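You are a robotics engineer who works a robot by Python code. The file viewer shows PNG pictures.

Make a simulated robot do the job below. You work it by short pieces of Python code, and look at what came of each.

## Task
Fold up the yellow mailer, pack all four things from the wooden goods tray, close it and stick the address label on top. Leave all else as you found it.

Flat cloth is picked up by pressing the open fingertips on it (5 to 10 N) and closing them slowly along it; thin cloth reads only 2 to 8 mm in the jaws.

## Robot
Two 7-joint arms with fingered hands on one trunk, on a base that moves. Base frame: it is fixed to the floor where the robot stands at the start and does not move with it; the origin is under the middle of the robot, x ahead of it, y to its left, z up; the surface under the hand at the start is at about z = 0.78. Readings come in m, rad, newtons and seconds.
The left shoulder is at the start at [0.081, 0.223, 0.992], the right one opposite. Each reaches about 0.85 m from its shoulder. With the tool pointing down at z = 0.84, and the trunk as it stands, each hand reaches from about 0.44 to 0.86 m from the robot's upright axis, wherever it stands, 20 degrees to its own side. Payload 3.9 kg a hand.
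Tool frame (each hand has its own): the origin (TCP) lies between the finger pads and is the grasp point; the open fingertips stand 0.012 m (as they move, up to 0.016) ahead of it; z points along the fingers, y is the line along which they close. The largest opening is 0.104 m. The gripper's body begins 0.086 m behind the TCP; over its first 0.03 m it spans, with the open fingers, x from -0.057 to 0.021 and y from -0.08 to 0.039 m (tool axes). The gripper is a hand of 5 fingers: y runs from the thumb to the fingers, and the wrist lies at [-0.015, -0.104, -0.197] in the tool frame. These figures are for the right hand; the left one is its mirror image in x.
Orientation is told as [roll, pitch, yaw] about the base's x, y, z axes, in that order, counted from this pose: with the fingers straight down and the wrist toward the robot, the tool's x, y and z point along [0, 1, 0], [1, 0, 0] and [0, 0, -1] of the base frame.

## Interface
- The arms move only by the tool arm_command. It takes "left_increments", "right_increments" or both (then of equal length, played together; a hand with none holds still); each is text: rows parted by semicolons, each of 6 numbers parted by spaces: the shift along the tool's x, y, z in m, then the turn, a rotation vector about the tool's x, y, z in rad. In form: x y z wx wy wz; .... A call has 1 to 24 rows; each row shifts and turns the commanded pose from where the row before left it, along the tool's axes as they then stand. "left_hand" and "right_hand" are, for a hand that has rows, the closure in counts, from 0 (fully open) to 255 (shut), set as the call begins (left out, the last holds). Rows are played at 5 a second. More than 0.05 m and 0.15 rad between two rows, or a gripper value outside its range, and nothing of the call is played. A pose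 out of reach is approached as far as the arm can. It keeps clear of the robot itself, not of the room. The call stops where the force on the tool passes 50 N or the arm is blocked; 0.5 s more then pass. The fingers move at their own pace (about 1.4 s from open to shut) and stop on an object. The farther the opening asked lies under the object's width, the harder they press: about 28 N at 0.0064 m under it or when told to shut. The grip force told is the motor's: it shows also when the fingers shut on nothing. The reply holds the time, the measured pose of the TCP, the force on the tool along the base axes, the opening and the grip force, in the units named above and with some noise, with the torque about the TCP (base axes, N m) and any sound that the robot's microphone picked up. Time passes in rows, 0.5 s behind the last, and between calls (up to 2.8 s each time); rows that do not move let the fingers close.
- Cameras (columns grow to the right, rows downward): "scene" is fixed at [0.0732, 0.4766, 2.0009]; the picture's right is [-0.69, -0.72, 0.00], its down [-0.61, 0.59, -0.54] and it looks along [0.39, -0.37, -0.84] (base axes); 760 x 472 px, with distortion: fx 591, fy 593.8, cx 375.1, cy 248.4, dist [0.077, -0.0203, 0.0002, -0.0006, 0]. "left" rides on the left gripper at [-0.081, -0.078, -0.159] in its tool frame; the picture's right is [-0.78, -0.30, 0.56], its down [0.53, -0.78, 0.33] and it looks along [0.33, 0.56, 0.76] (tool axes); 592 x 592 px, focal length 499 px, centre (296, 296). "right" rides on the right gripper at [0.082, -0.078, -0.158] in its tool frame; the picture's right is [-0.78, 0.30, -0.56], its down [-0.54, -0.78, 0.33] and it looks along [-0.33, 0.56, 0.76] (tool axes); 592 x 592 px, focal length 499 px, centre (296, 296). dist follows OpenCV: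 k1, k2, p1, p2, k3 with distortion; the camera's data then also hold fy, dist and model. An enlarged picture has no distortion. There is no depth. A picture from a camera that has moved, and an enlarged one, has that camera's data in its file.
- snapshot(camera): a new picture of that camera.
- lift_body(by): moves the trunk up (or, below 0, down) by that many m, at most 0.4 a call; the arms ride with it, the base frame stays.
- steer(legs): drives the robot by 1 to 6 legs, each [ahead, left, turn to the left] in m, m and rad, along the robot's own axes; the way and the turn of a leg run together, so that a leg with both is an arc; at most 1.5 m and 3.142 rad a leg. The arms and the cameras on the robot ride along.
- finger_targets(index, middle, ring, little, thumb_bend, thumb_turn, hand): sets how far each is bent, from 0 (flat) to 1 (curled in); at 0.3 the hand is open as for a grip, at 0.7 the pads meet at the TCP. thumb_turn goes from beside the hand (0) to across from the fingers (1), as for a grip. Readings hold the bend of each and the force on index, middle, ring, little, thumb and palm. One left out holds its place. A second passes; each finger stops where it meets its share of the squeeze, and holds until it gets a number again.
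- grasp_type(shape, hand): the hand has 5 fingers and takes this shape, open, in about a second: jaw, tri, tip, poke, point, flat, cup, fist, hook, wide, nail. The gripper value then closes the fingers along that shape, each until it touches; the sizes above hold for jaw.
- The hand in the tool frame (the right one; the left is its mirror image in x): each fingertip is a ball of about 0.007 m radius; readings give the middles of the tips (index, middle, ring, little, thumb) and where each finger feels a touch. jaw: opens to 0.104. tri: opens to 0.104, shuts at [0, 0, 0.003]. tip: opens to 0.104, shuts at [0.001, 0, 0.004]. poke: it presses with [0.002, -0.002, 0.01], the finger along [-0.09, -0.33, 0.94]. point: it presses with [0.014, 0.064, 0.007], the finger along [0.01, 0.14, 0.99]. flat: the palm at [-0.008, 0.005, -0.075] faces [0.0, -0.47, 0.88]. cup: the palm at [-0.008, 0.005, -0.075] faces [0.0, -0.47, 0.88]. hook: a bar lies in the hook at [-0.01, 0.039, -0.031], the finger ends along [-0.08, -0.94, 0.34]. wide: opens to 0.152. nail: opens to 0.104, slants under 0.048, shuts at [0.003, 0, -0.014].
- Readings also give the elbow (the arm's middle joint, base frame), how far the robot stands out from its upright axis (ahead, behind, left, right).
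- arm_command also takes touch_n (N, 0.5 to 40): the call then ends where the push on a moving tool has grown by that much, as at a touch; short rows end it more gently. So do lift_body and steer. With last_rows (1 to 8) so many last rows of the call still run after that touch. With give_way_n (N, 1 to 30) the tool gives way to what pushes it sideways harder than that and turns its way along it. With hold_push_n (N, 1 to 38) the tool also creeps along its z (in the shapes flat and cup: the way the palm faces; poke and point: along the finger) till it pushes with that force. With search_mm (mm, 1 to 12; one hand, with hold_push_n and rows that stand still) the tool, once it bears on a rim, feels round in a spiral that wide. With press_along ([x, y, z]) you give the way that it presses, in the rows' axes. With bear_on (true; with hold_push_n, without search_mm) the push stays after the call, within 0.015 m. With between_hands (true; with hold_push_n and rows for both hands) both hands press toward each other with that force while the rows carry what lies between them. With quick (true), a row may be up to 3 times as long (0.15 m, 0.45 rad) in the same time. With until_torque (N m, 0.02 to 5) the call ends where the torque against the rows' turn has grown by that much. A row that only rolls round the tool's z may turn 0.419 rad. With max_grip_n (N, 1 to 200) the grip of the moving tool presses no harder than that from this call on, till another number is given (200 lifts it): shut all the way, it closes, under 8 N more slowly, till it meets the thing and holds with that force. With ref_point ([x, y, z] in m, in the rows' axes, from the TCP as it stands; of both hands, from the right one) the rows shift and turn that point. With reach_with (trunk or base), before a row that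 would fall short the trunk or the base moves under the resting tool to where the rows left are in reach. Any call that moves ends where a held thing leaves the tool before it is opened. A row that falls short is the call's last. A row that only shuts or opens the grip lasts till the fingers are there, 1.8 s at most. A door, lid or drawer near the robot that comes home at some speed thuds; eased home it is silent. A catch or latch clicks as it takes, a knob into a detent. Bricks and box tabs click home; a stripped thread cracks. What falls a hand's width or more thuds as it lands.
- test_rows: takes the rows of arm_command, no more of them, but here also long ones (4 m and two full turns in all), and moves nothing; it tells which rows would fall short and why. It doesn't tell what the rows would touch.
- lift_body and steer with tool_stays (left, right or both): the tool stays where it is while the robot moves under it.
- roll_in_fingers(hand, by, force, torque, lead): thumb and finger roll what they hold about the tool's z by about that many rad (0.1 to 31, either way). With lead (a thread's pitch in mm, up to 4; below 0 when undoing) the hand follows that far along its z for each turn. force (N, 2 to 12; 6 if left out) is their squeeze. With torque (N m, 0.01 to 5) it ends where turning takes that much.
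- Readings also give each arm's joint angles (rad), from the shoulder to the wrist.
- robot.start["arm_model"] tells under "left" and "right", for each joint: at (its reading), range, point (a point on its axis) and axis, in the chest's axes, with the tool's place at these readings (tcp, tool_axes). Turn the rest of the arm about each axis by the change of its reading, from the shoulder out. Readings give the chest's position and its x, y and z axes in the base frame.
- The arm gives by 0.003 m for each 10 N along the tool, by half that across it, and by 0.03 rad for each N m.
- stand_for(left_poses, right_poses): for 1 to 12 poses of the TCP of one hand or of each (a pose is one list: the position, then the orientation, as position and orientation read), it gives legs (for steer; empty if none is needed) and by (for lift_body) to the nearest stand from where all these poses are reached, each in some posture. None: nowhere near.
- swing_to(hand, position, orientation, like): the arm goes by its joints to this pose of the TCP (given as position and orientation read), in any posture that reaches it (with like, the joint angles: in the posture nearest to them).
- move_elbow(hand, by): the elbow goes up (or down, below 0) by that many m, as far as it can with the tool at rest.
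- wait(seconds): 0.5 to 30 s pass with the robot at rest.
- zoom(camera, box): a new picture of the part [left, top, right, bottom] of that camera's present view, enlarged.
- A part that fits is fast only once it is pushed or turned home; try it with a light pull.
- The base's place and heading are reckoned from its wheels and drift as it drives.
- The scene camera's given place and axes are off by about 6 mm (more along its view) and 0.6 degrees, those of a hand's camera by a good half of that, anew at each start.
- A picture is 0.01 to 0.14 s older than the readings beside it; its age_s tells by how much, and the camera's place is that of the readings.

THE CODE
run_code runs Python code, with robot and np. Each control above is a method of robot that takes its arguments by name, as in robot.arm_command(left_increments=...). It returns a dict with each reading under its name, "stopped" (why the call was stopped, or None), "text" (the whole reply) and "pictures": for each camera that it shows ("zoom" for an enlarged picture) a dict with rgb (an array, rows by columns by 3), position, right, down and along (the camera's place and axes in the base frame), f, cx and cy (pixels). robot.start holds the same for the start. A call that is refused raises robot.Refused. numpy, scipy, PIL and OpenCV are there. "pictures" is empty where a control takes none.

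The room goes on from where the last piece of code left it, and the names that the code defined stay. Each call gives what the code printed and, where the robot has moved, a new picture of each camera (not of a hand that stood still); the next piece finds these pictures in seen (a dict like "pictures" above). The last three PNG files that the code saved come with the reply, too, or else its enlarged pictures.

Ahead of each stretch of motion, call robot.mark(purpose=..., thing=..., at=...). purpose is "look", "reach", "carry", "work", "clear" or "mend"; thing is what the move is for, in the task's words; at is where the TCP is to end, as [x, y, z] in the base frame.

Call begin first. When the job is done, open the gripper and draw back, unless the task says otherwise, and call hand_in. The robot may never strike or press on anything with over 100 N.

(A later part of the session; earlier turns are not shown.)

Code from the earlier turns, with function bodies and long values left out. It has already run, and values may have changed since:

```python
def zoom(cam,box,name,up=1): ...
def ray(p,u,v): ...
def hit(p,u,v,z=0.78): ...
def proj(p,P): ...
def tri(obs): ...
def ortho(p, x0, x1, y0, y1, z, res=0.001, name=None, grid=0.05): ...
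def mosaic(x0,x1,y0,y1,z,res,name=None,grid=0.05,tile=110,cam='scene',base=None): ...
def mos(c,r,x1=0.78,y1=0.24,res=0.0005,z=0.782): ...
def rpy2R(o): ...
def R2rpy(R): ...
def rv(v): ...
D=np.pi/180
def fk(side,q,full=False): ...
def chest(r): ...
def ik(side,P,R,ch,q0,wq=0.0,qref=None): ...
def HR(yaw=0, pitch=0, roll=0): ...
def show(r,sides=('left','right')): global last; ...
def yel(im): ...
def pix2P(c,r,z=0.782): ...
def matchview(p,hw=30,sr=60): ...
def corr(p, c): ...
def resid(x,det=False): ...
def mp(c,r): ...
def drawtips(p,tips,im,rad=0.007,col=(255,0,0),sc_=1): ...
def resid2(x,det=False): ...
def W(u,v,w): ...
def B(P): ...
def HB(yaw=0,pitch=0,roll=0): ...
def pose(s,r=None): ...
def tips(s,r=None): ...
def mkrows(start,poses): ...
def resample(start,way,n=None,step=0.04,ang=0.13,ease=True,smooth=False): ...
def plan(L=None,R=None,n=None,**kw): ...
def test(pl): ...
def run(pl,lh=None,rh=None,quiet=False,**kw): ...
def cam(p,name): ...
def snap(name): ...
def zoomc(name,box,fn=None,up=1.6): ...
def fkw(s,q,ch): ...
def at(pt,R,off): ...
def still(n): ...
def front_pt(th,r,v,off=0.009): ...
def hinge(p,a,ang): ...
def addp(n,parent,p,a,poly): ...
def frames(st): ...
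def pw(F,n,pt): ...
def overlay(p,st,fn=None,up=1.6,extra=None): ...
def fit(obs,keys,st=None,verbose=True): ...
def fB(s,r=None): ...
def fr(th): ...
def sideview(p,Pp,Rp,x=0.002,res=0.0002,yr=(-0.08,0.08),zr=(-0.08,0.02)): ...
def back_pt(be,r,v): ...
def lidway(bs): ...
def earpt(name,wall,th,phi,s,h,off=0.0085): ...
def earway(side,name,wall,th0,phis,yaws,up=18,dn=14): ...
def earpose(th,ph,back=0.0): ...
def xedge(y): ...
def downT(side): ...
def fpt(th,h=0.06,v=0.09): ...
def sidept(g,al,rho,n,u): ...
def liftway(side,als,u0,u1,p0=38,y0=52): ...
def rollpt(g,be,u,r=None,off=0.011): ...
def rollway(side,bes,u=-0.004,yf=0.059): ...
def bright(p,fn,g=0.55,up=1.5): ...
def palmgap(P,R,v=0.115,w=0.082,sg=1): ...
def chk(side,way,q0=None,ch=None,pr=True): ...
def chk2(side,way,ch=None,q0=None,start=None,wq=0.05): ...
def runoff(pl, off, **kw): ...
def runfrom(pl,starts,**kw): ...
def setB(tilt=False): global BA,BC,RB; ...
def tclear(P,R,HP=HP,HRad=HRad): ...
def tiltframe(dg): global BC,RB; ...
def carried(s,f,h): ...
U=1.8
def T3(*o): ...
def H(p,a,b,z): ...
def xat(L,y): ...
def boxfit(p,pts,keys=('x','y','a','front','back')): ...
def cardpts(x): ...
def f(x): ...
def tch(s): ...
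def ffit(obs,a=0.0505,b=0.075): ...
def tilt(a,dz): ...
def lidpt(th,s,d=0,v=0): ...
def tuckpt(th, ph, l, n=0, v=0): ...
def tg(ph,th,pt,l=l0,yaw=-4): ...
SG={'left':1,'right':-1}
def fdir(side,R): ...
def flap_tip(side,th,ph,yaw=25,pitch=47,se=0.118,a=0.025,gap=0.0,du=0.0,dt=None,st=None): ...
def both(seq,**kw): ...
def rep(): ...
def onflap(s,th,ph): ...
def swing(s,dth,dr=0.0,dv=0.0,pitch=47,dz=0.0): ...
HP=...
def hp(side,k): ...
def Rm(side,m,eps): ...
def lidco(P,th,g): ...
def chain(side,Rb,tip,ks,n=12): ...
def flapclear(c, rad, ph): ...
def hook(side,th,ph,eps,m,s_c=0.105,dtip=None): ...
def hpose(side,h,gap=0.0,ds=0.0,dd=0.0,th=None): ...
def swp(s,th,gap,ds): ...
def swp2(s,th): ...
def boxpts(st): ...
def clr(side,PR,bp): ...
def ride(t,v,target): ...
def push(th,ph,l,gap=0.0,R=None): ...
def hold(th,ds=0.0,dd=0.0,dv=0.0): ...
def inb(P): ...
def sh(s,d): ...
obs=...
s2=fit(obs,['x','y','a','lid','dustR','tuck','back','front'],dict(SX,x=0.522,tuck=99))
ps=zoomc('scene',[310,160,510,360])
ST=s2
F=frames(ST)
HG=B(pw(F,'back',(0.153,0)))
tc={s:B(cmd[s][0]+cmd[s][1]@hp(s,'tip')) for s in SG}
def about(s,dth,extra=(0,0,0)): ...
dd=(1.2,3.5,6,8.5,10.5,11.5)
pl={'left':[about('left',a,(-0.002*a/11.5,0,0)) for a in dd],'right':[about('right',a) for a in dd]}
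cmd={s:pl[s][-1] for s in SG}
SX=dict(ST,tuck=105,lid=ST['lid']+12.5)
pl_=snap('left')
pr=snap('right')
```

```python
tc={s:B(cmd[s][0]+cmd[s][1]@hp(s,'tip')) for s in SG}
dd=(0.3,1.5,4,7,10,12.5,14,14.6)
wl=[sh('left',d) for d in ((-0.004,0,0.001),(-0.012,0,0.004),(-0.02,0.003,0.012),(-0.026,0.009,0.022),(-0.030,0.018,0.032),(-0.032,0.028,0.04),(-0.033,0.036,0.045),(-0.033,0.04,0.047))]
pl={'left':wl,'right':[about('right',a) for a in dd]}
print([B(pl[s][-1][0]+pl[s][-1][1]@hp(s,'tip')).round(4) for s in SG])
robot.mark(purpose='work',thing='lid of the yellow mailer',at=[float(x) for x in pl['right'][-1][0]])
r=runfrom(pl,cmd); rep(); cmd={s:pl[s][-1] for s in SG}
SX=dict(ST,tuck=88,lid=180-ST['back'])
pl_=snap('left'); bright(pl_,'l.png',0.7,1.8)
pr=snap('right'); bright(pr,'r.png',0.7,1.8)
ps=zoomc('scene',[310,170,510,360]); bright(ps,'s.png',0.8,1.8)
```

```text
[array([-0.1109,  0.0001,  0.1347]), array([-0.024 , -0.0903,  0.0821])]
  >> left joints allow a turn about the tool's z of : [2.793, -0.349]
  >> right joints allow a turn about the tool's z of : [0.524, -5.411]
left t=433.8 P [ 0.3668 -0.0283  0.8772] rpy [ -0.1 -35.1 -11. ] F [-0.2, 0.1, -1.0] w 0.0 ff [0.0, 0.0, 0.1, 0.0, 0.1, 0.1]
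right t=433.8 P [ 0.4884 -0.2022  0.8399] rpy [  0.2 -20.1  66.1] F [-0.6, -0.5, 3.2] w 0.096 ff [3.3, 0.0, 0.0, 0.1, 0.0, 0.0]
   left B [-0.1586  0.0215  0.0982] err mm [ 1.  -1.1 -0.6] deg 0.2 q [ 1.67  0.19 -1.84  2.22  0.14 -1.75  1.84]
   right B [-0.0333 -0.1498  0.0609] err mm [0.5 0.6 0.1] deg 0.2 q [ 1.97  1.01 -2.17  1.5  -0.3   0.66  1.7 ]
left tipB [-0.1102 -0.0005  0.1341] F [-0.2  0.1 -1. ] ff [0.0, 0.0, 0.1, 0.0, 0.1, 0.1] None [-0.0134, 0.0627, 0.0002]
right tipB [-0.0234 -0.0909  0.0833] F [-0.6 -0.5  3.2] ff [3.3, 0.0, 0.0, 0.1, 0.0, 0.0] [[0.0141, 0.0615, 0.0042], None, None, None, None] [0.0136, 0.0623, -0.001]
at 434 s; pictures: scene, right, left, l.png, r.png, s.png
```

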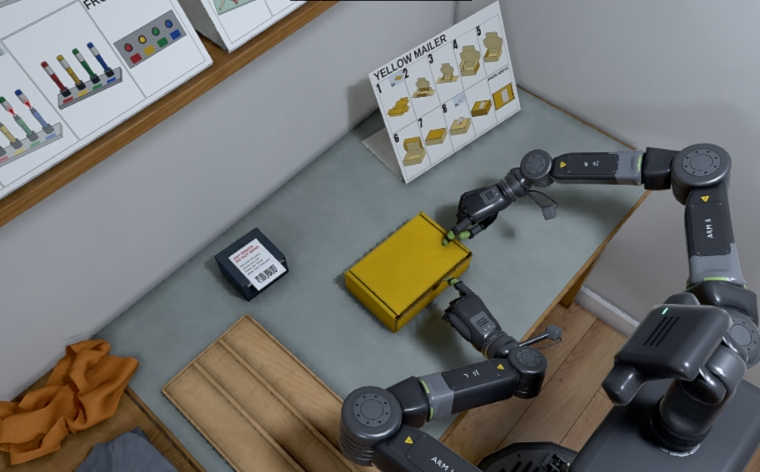

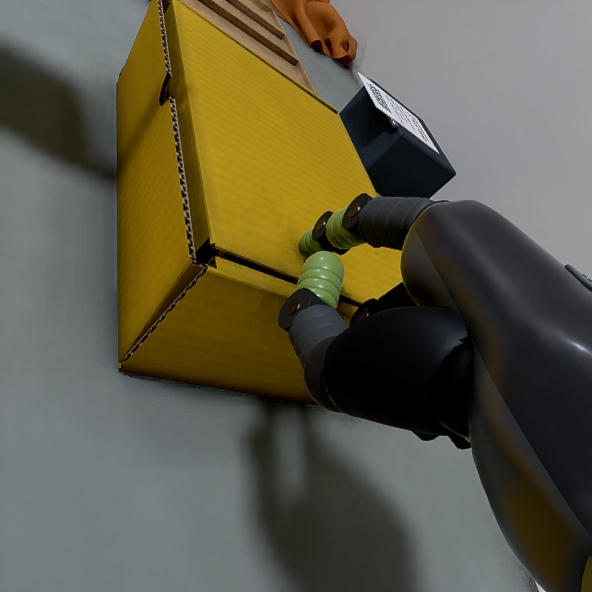

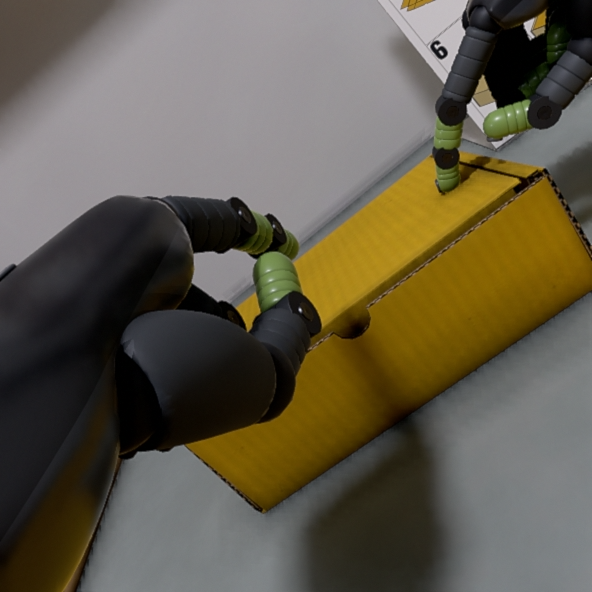

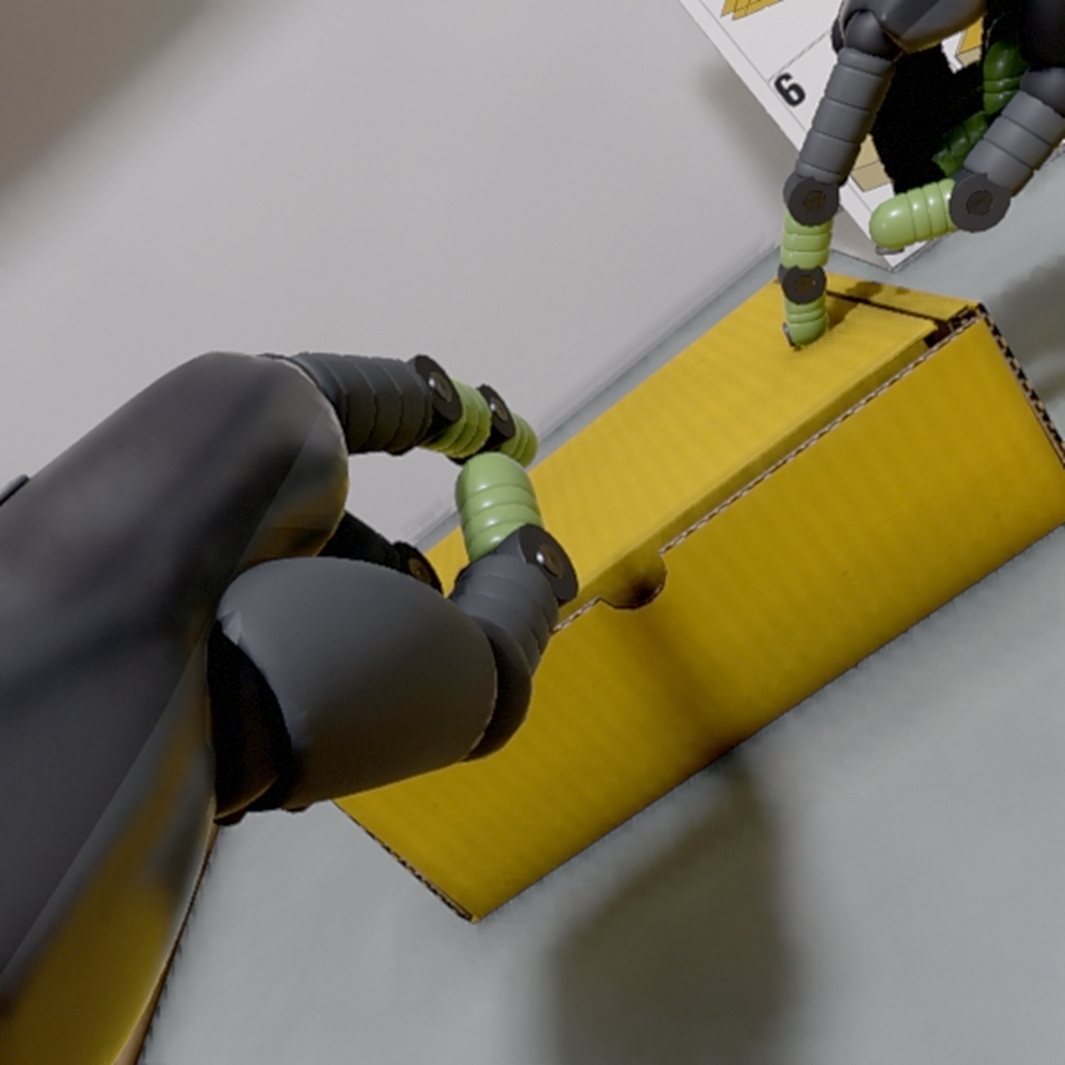

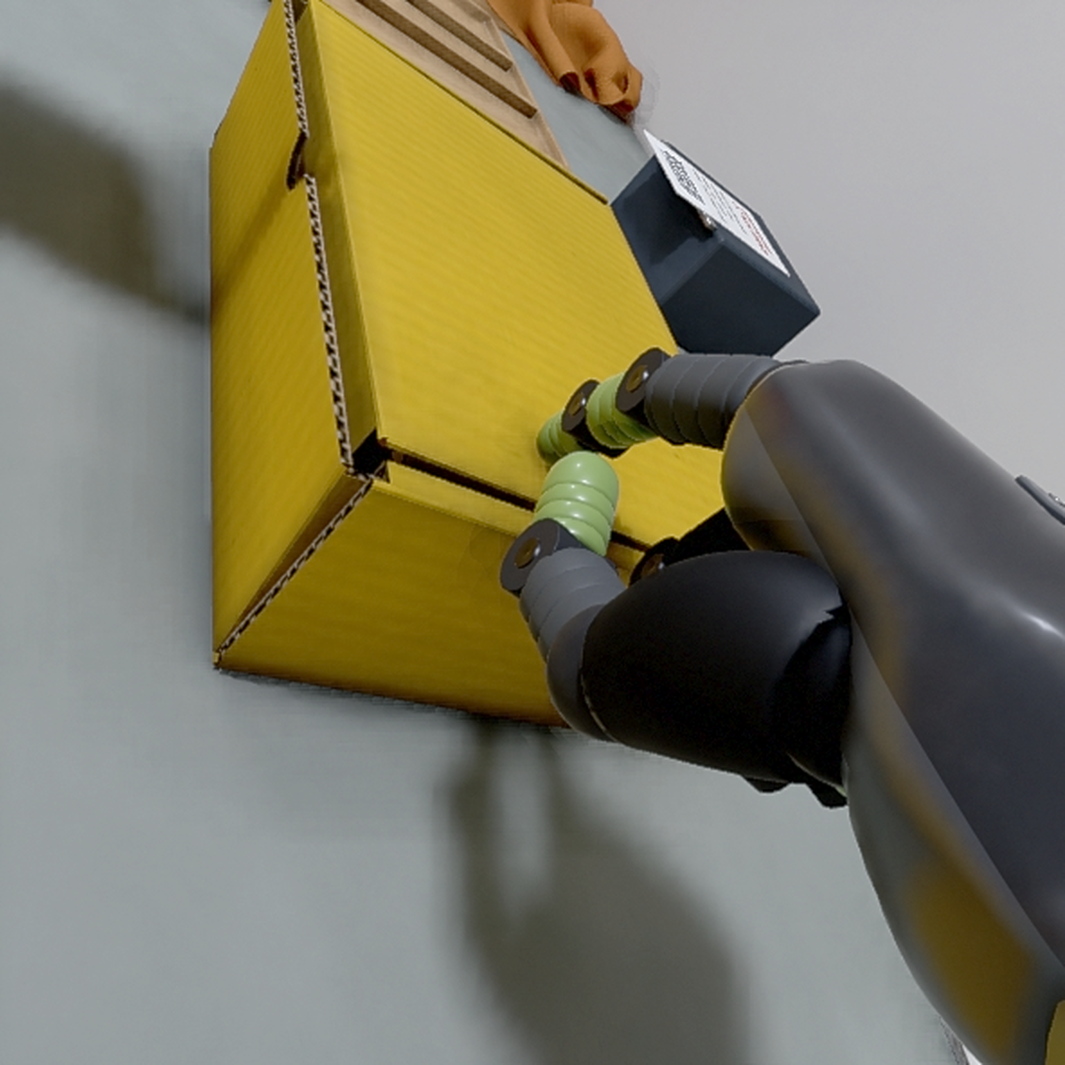

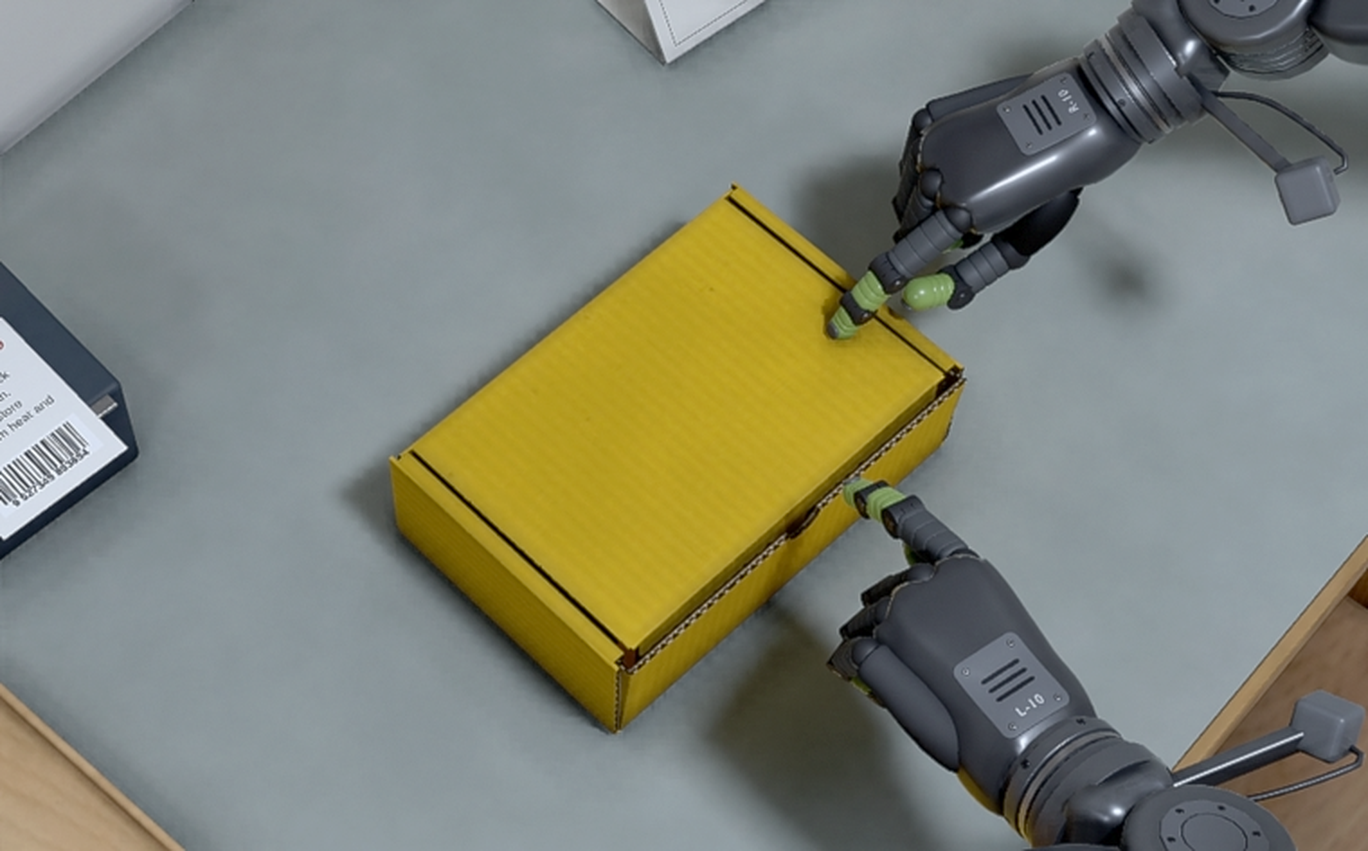

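```python
ps=snap('scene'); bright(ps,'s.png',0.8,1.6)
pL=snap('left'); bright(pL,'l.png',0.7,1.5)
pR=snap('right'); bright(pR,'r.png',0.7,1.5)
rep()
print(HP)
```

```text
left tipB [-0.1102 -0.0005  0.1341] F [-0.2  0.1 -1. ] ff [0.0, 0.0, 0.1, 0.0, 0.1, 0.1] None [-0.0134, 0.0627, 0.0002]
right tipB [-0.0234 -0.0909  0.0833] F [-0.6 -0.5  3.2] ff [3.3, 0.0, 0.0, 0.1, 0.0, 0.0] [[0.0141, 0.0615, 0.0042], None, None, None, None] [0.0136, 0.0623, -0.001]
{'tip': ((0.014, 0.063, 0.0003), 0.007), 'dip': ((0.0125, 0.0578, -0.0148), 0.0078), 'pip': ((0.012, 0.0493, -0.0387), 0.0085), 'mcp': ((0.011, 0.029, -0.0755), 0.012), 'tt': ((0.0175, 0.0303, -0.027), 0.0085), 'ip': ((0.0155, 0.0075, -0.03), 0.0095), 'tm': ((0.013, -0.018, -0.049), 0.011), 'tb': ((0.003, -0.035, -0.095), 0.018), 'wr': ((-0.015, -0.104, -0.197), 0.045), 'cam': ((0.082, -0.078, -0.158), 0.025)}
at 434 s; pictures: s.png, l.png, r.png
```

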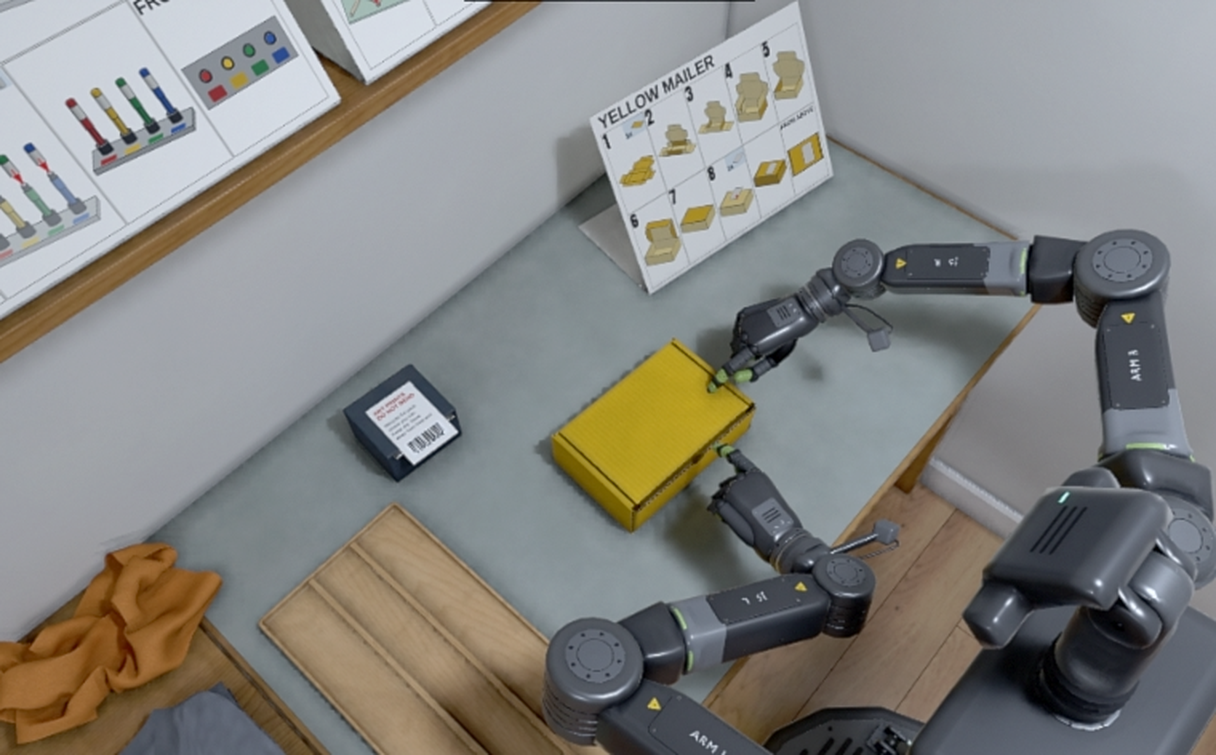

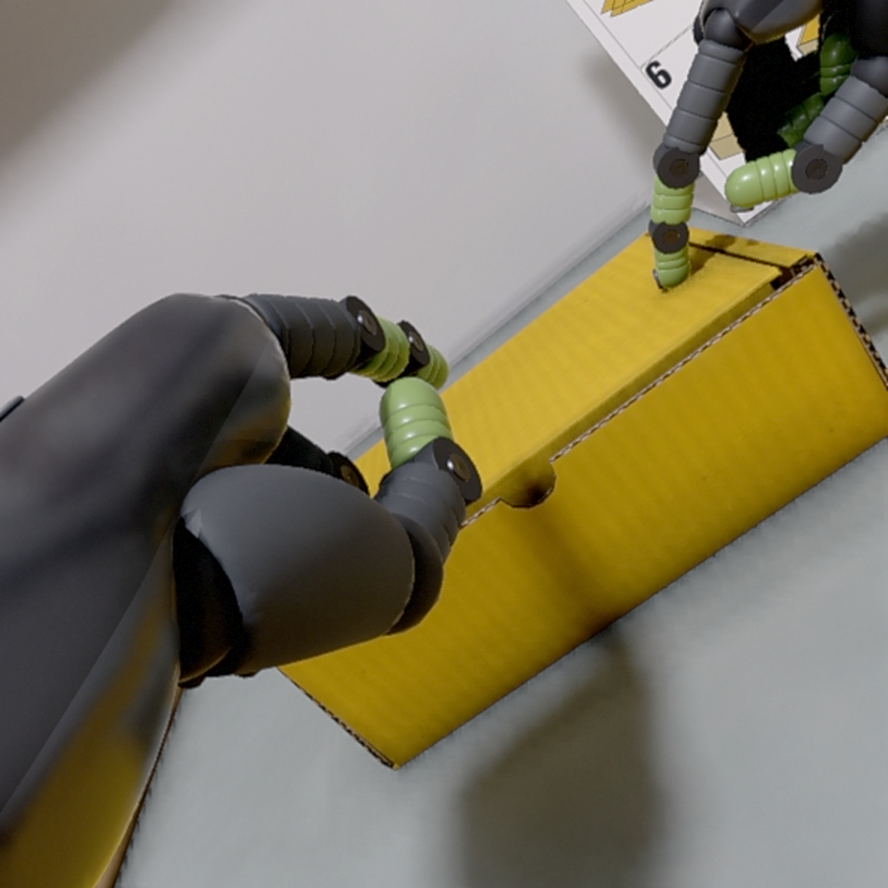

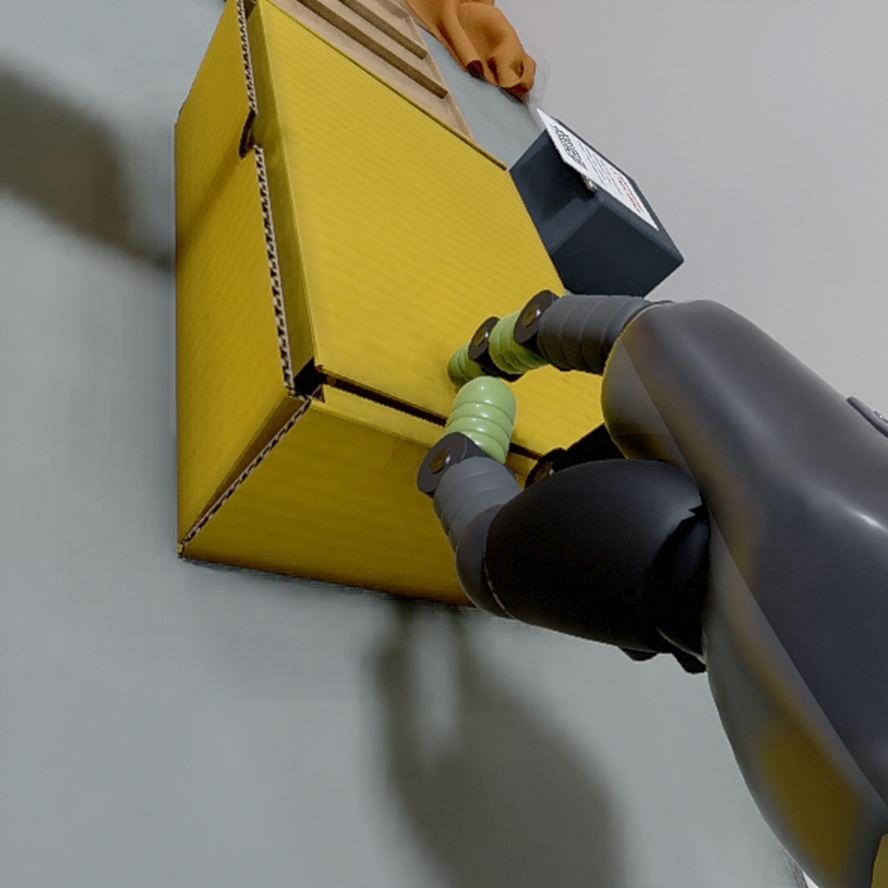

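```python
tgt=sh('right',(0,0,-0.006))
robot.mark(purpose='work',thing='lid of the yellow mailer (press home)',at=[float(v) for v in tgt[0]])
pl={'right':resample(cmd['right'],[tgt],n=6,ease=False)}
r=runfrom(pl,cmd,touch_n=5.0)
print(r['text'])
rep()
pL=snap('left'); bright(pL,'l.png',0.7,1.5)
pR=snap('right'); bright(pR,'r.png',0.7,1.5)
```

```text
>> right joints allow a turn about the tool's z of : [0.524, -5.411]
right t=435.4 P [ 0.4866 -0.2037  0.8359] rpy [ -0.1 -20.2  66.2] F [-1.0, -1.2, 4.4] w 0.0 ff [4.6, 0.0, 0.1, 0.1, 0.1, 0.0]
   right B [-0.0351 -0.1513  0.0569] err mm [-1.3 -0.9  2.1] deg 0.2 q [ 1.96  1.02 -2.16  1.5  -0.29  0.65  1.69]
clock: 435.4
left_position: [0.3657, -0.0295, 0.8784]
left_orientation: [-0.001, -0.612, -0.192]
left_contact_force: [0.4, 0.4, -0.1]
left_wrist_torque: [-0.01, 0.01, 0.02]
left_gripper_width: 0.0
left_gripper_force: 0.1
left_shape: point
left_bend: [0.28, 1.0, 1.0, 1.0, 0.99, 0.87]
left_finger forces: [0.1, 0.0, 0.0, 0.1, 0.0, 0.0]
left_fingertips: [[-0.0134, 0.0627, 0.0002], [0.0094, -0.007, -0.0584], [0.0252, -0.0098, -0.0627], [0.0364, -0.0101, -0.0673], [-0.0173, 0.0313, -0.0279]]
left_joint angles: [1.672, 0.194, -1.841, 2.225, 0.147, -1.754, 1.836]
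left_elbow: [0.2829, 0.2996, 1.0397]
right_position: [0.4866, -0.2037, 0.8359]
right_orientation: [-0.001, -0.353, 1.156]
right_contact_force: [-1.0, -1.2, 4.4]
right_wrist_torque: [0.26, -0.07, 0.0]
right_gripper_width: 0.0
right_gripper_force: 0.1
right_shape: point
right_bend: [0.28, 1.0, 1.0, 1.0, 0.99, 0.87]
right_finger forces: [4.6, 0.0, 0.1, 0.1, 0.1, 0.0]
right_fingertips: [[0.0136, 0.0634, -0.0001], [-0.0102, -0.0075, -0.0574], [-0.0246, -0.0099, -0.0634], [-0.0376, -0.0102, -0.0673], [0.0181, 0.0311, -0.0264]]
right_touch: [[0.014, 0.0617, 0.0047], -, -, -, -]
right_joint angles: [1.958, 1.016, -2.164, 1.499, -0.293, 0.653, 1.689]
right_elbow: [0.1689, -0.4654, 1.0947]
right joints allow a turn about the tool's z of: [0.524, -5.411]
trunk travel left (down, up): [-0.186, 0.205]
robot x, y, heading: [-0.0862, 0.0177, 0.032]
stands out: [0.617, 0.42, 0.339, 0.568]
chest position: [-0.0698, 0.0195, 1.0689]
chest axes: [[0.9877, 0.0349, -0.1524], [-0.0351, 0.9994, 0.0017], [0.1523, 0.0037, 0.9883]]
left tipB [-0.1112 -0.0017  0.1353] F [ 0.4  0.4 -0.1] ff [0.1, 0.0, 0.0, 0.1, 0.0, 0.0] None [-0.0134, 0.0627, 0.0002]
right tipB [-0.0248 -0.0912  0.0789] F [-1.  -1.2  4.4] ff [4.6, 0.0, 0.1, 0.1, 0.1, 0.0] [[0.014, 0.0617, 0.0047], None, None, None, None] [0.0136, 0.0634, -0.0001]
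at 435 s; pictures: scene, right, l.png, r.png
```

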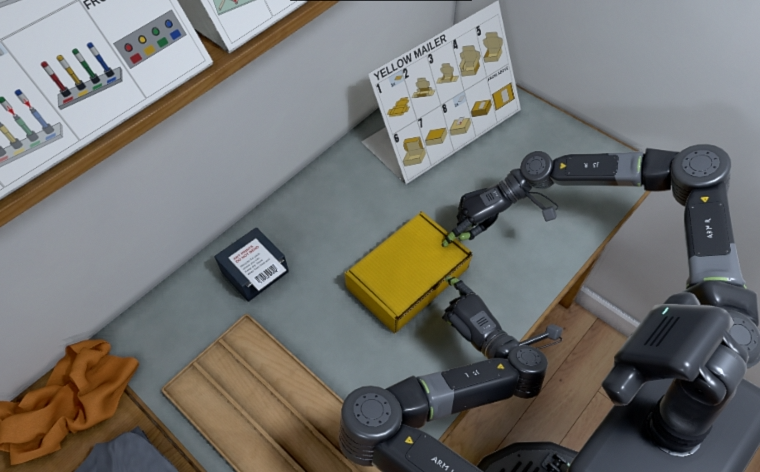

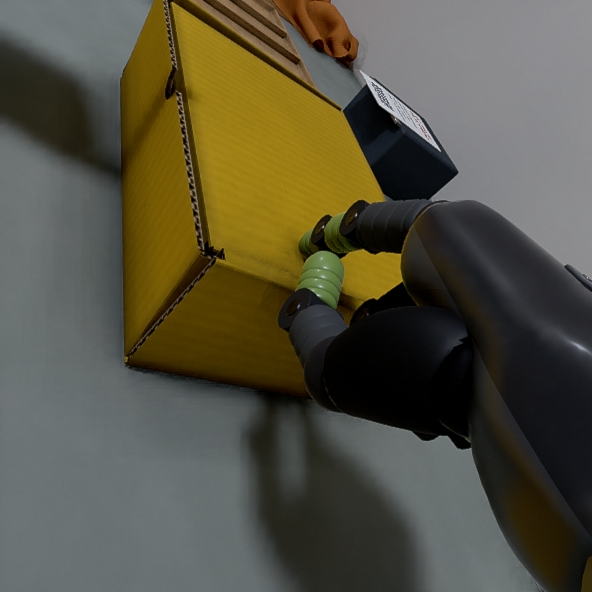

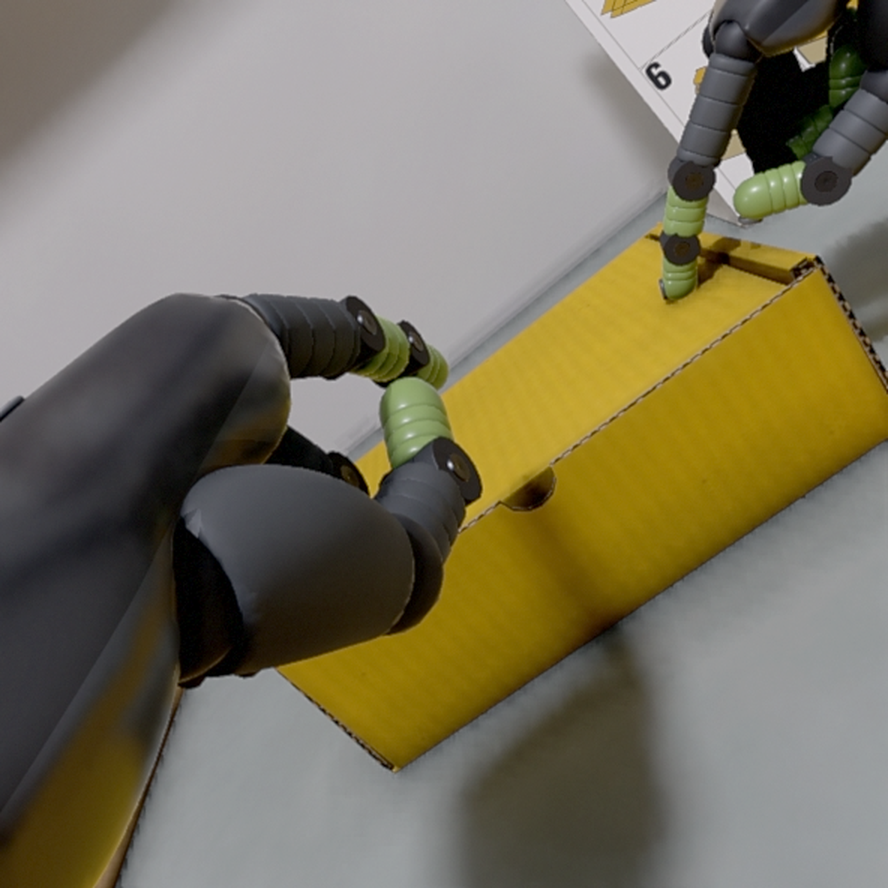

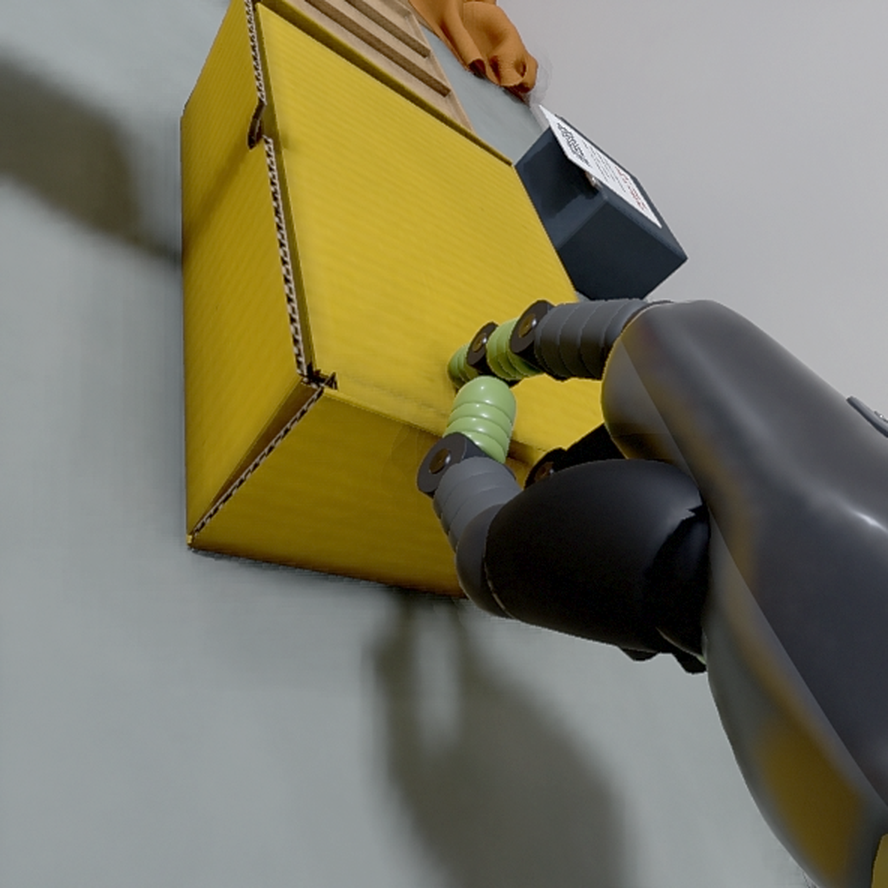

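```python
cmd['right']=tgt
tgt=sh('right',(0,0,0.022))
robot.mark(purpose='clear',thing='lid of the yellow mailer',at=[float(v) for v in tgt[0]])
pl={'right':resample(cmd['right'],[tgt],n=6,ease=True)}
r=runfrom(pl,cmd)
cmd['right']=tgt
rep()
pL=snap('left'); bright(pL,'l.png',0.7,1.5)
pR=snap('right'); bright(pR,'r.png',0.7,1.5)
```

```text
>> right joints allow a turn about the tool's z of : [0.524, -5.411]
right t=436.9 P [ 0.4864 -0.2033  0.8551] rpy [  0.1 -19.8  66.2] F [0.5, 0.2, -0.1] w 0.0961 ff [0.0, 0.0, 0.0, 0.0, 0.0, 0.1]
   right B [-0.0353 -0.1509  0.0761] err mm [-1.5 -0.5 -0.7] deg 0.2 q [ 2.02  1.02 -2.19  1.52 -0.32  0.66  1.75]
left tipB [-0.1111 -0.0016  0.1353] F [ 0.7 -0.6  0.8] ff [0.0, 0.0, 0.1, 0.1, 0.0, 0.0] None [-0.0134, 0.0627, 0.0002]
right tipB [-0.0249 -0.0907  0.0976] F [ 0.5  0.2 -0.1] ff [0.0, 0.0, 0.0, 0.0, 0.0, 0.1] None [0.0136, 0.0634, -0.0001]
at 437 s; pictures: scene, right, l.png, r.png
```

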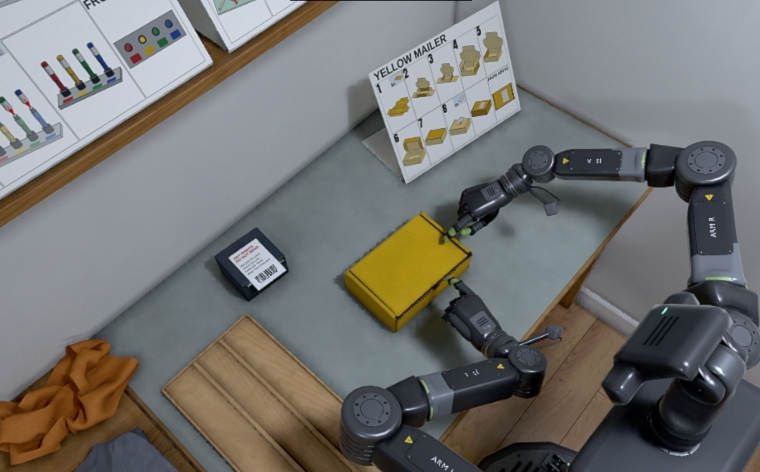

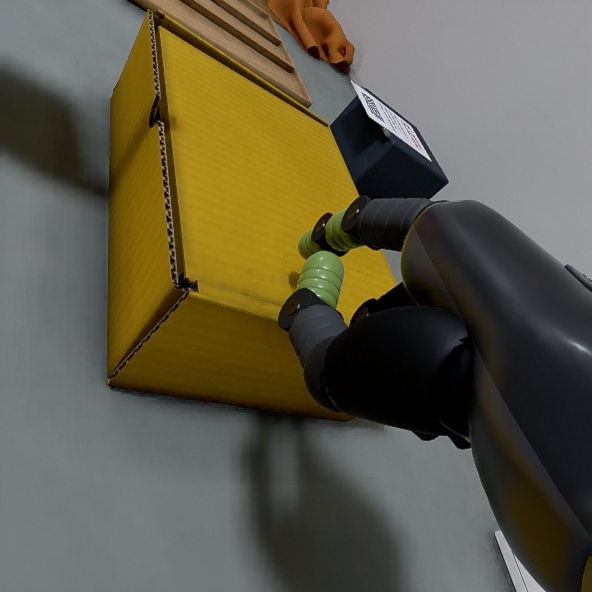

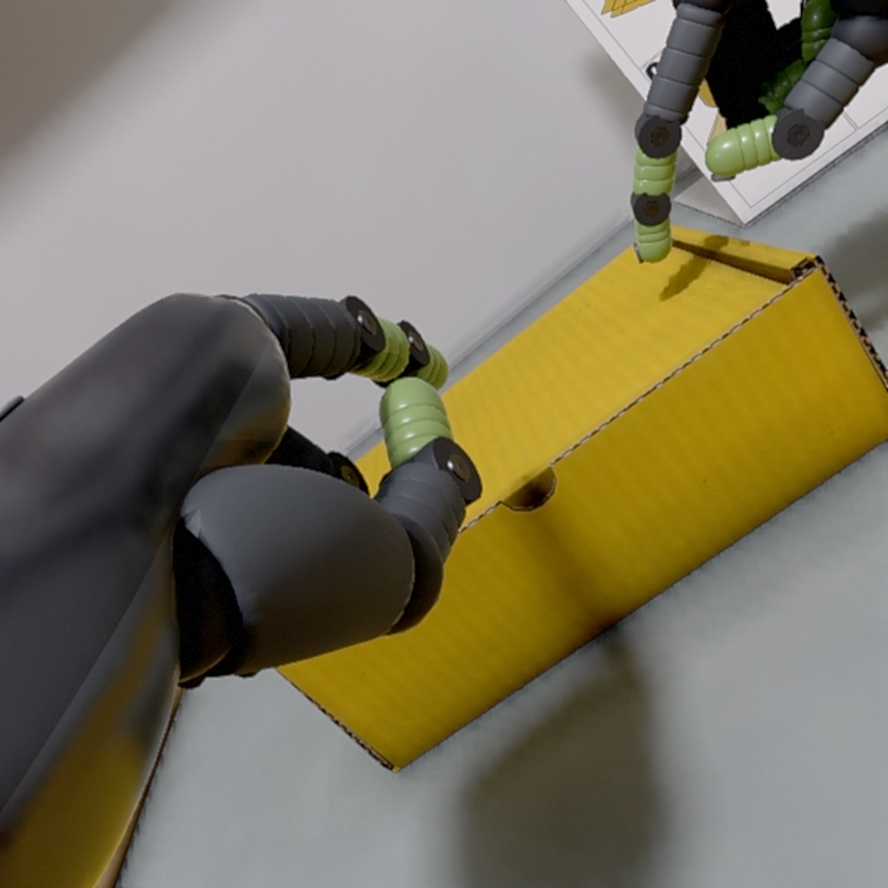

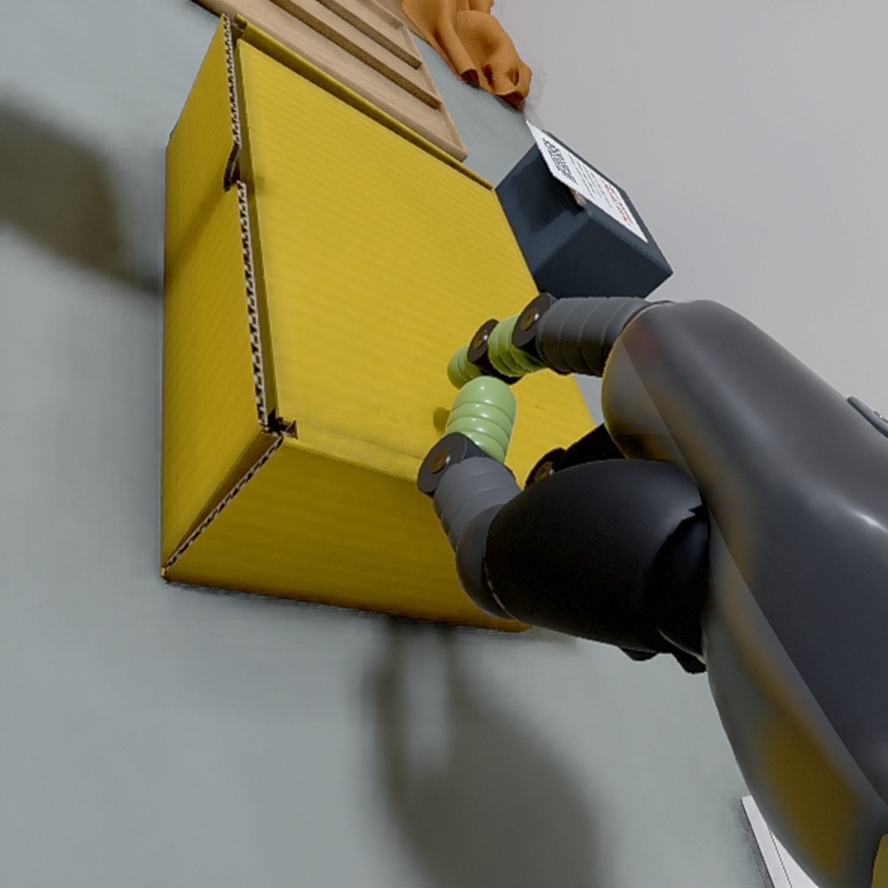

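```python
z1=zoomc('scene',(425,80,525,160),'a.png',1.8)
z2=zoomc('scene',(205,220,305,310),'b.png',1.8)
z3=zoomc('right',(310,60,470,220),'c.png',1.8)
print(np.asarray(z1['rgb']).shape,np.asarray(z2['rgb']).shape,np.asarray(z3['rgb']).shape)
```

```text
(473, 760, 3) (473, 760, 3) (592, 592, 3)
at 437 s; pictures: a.png, b.png, c.png
```

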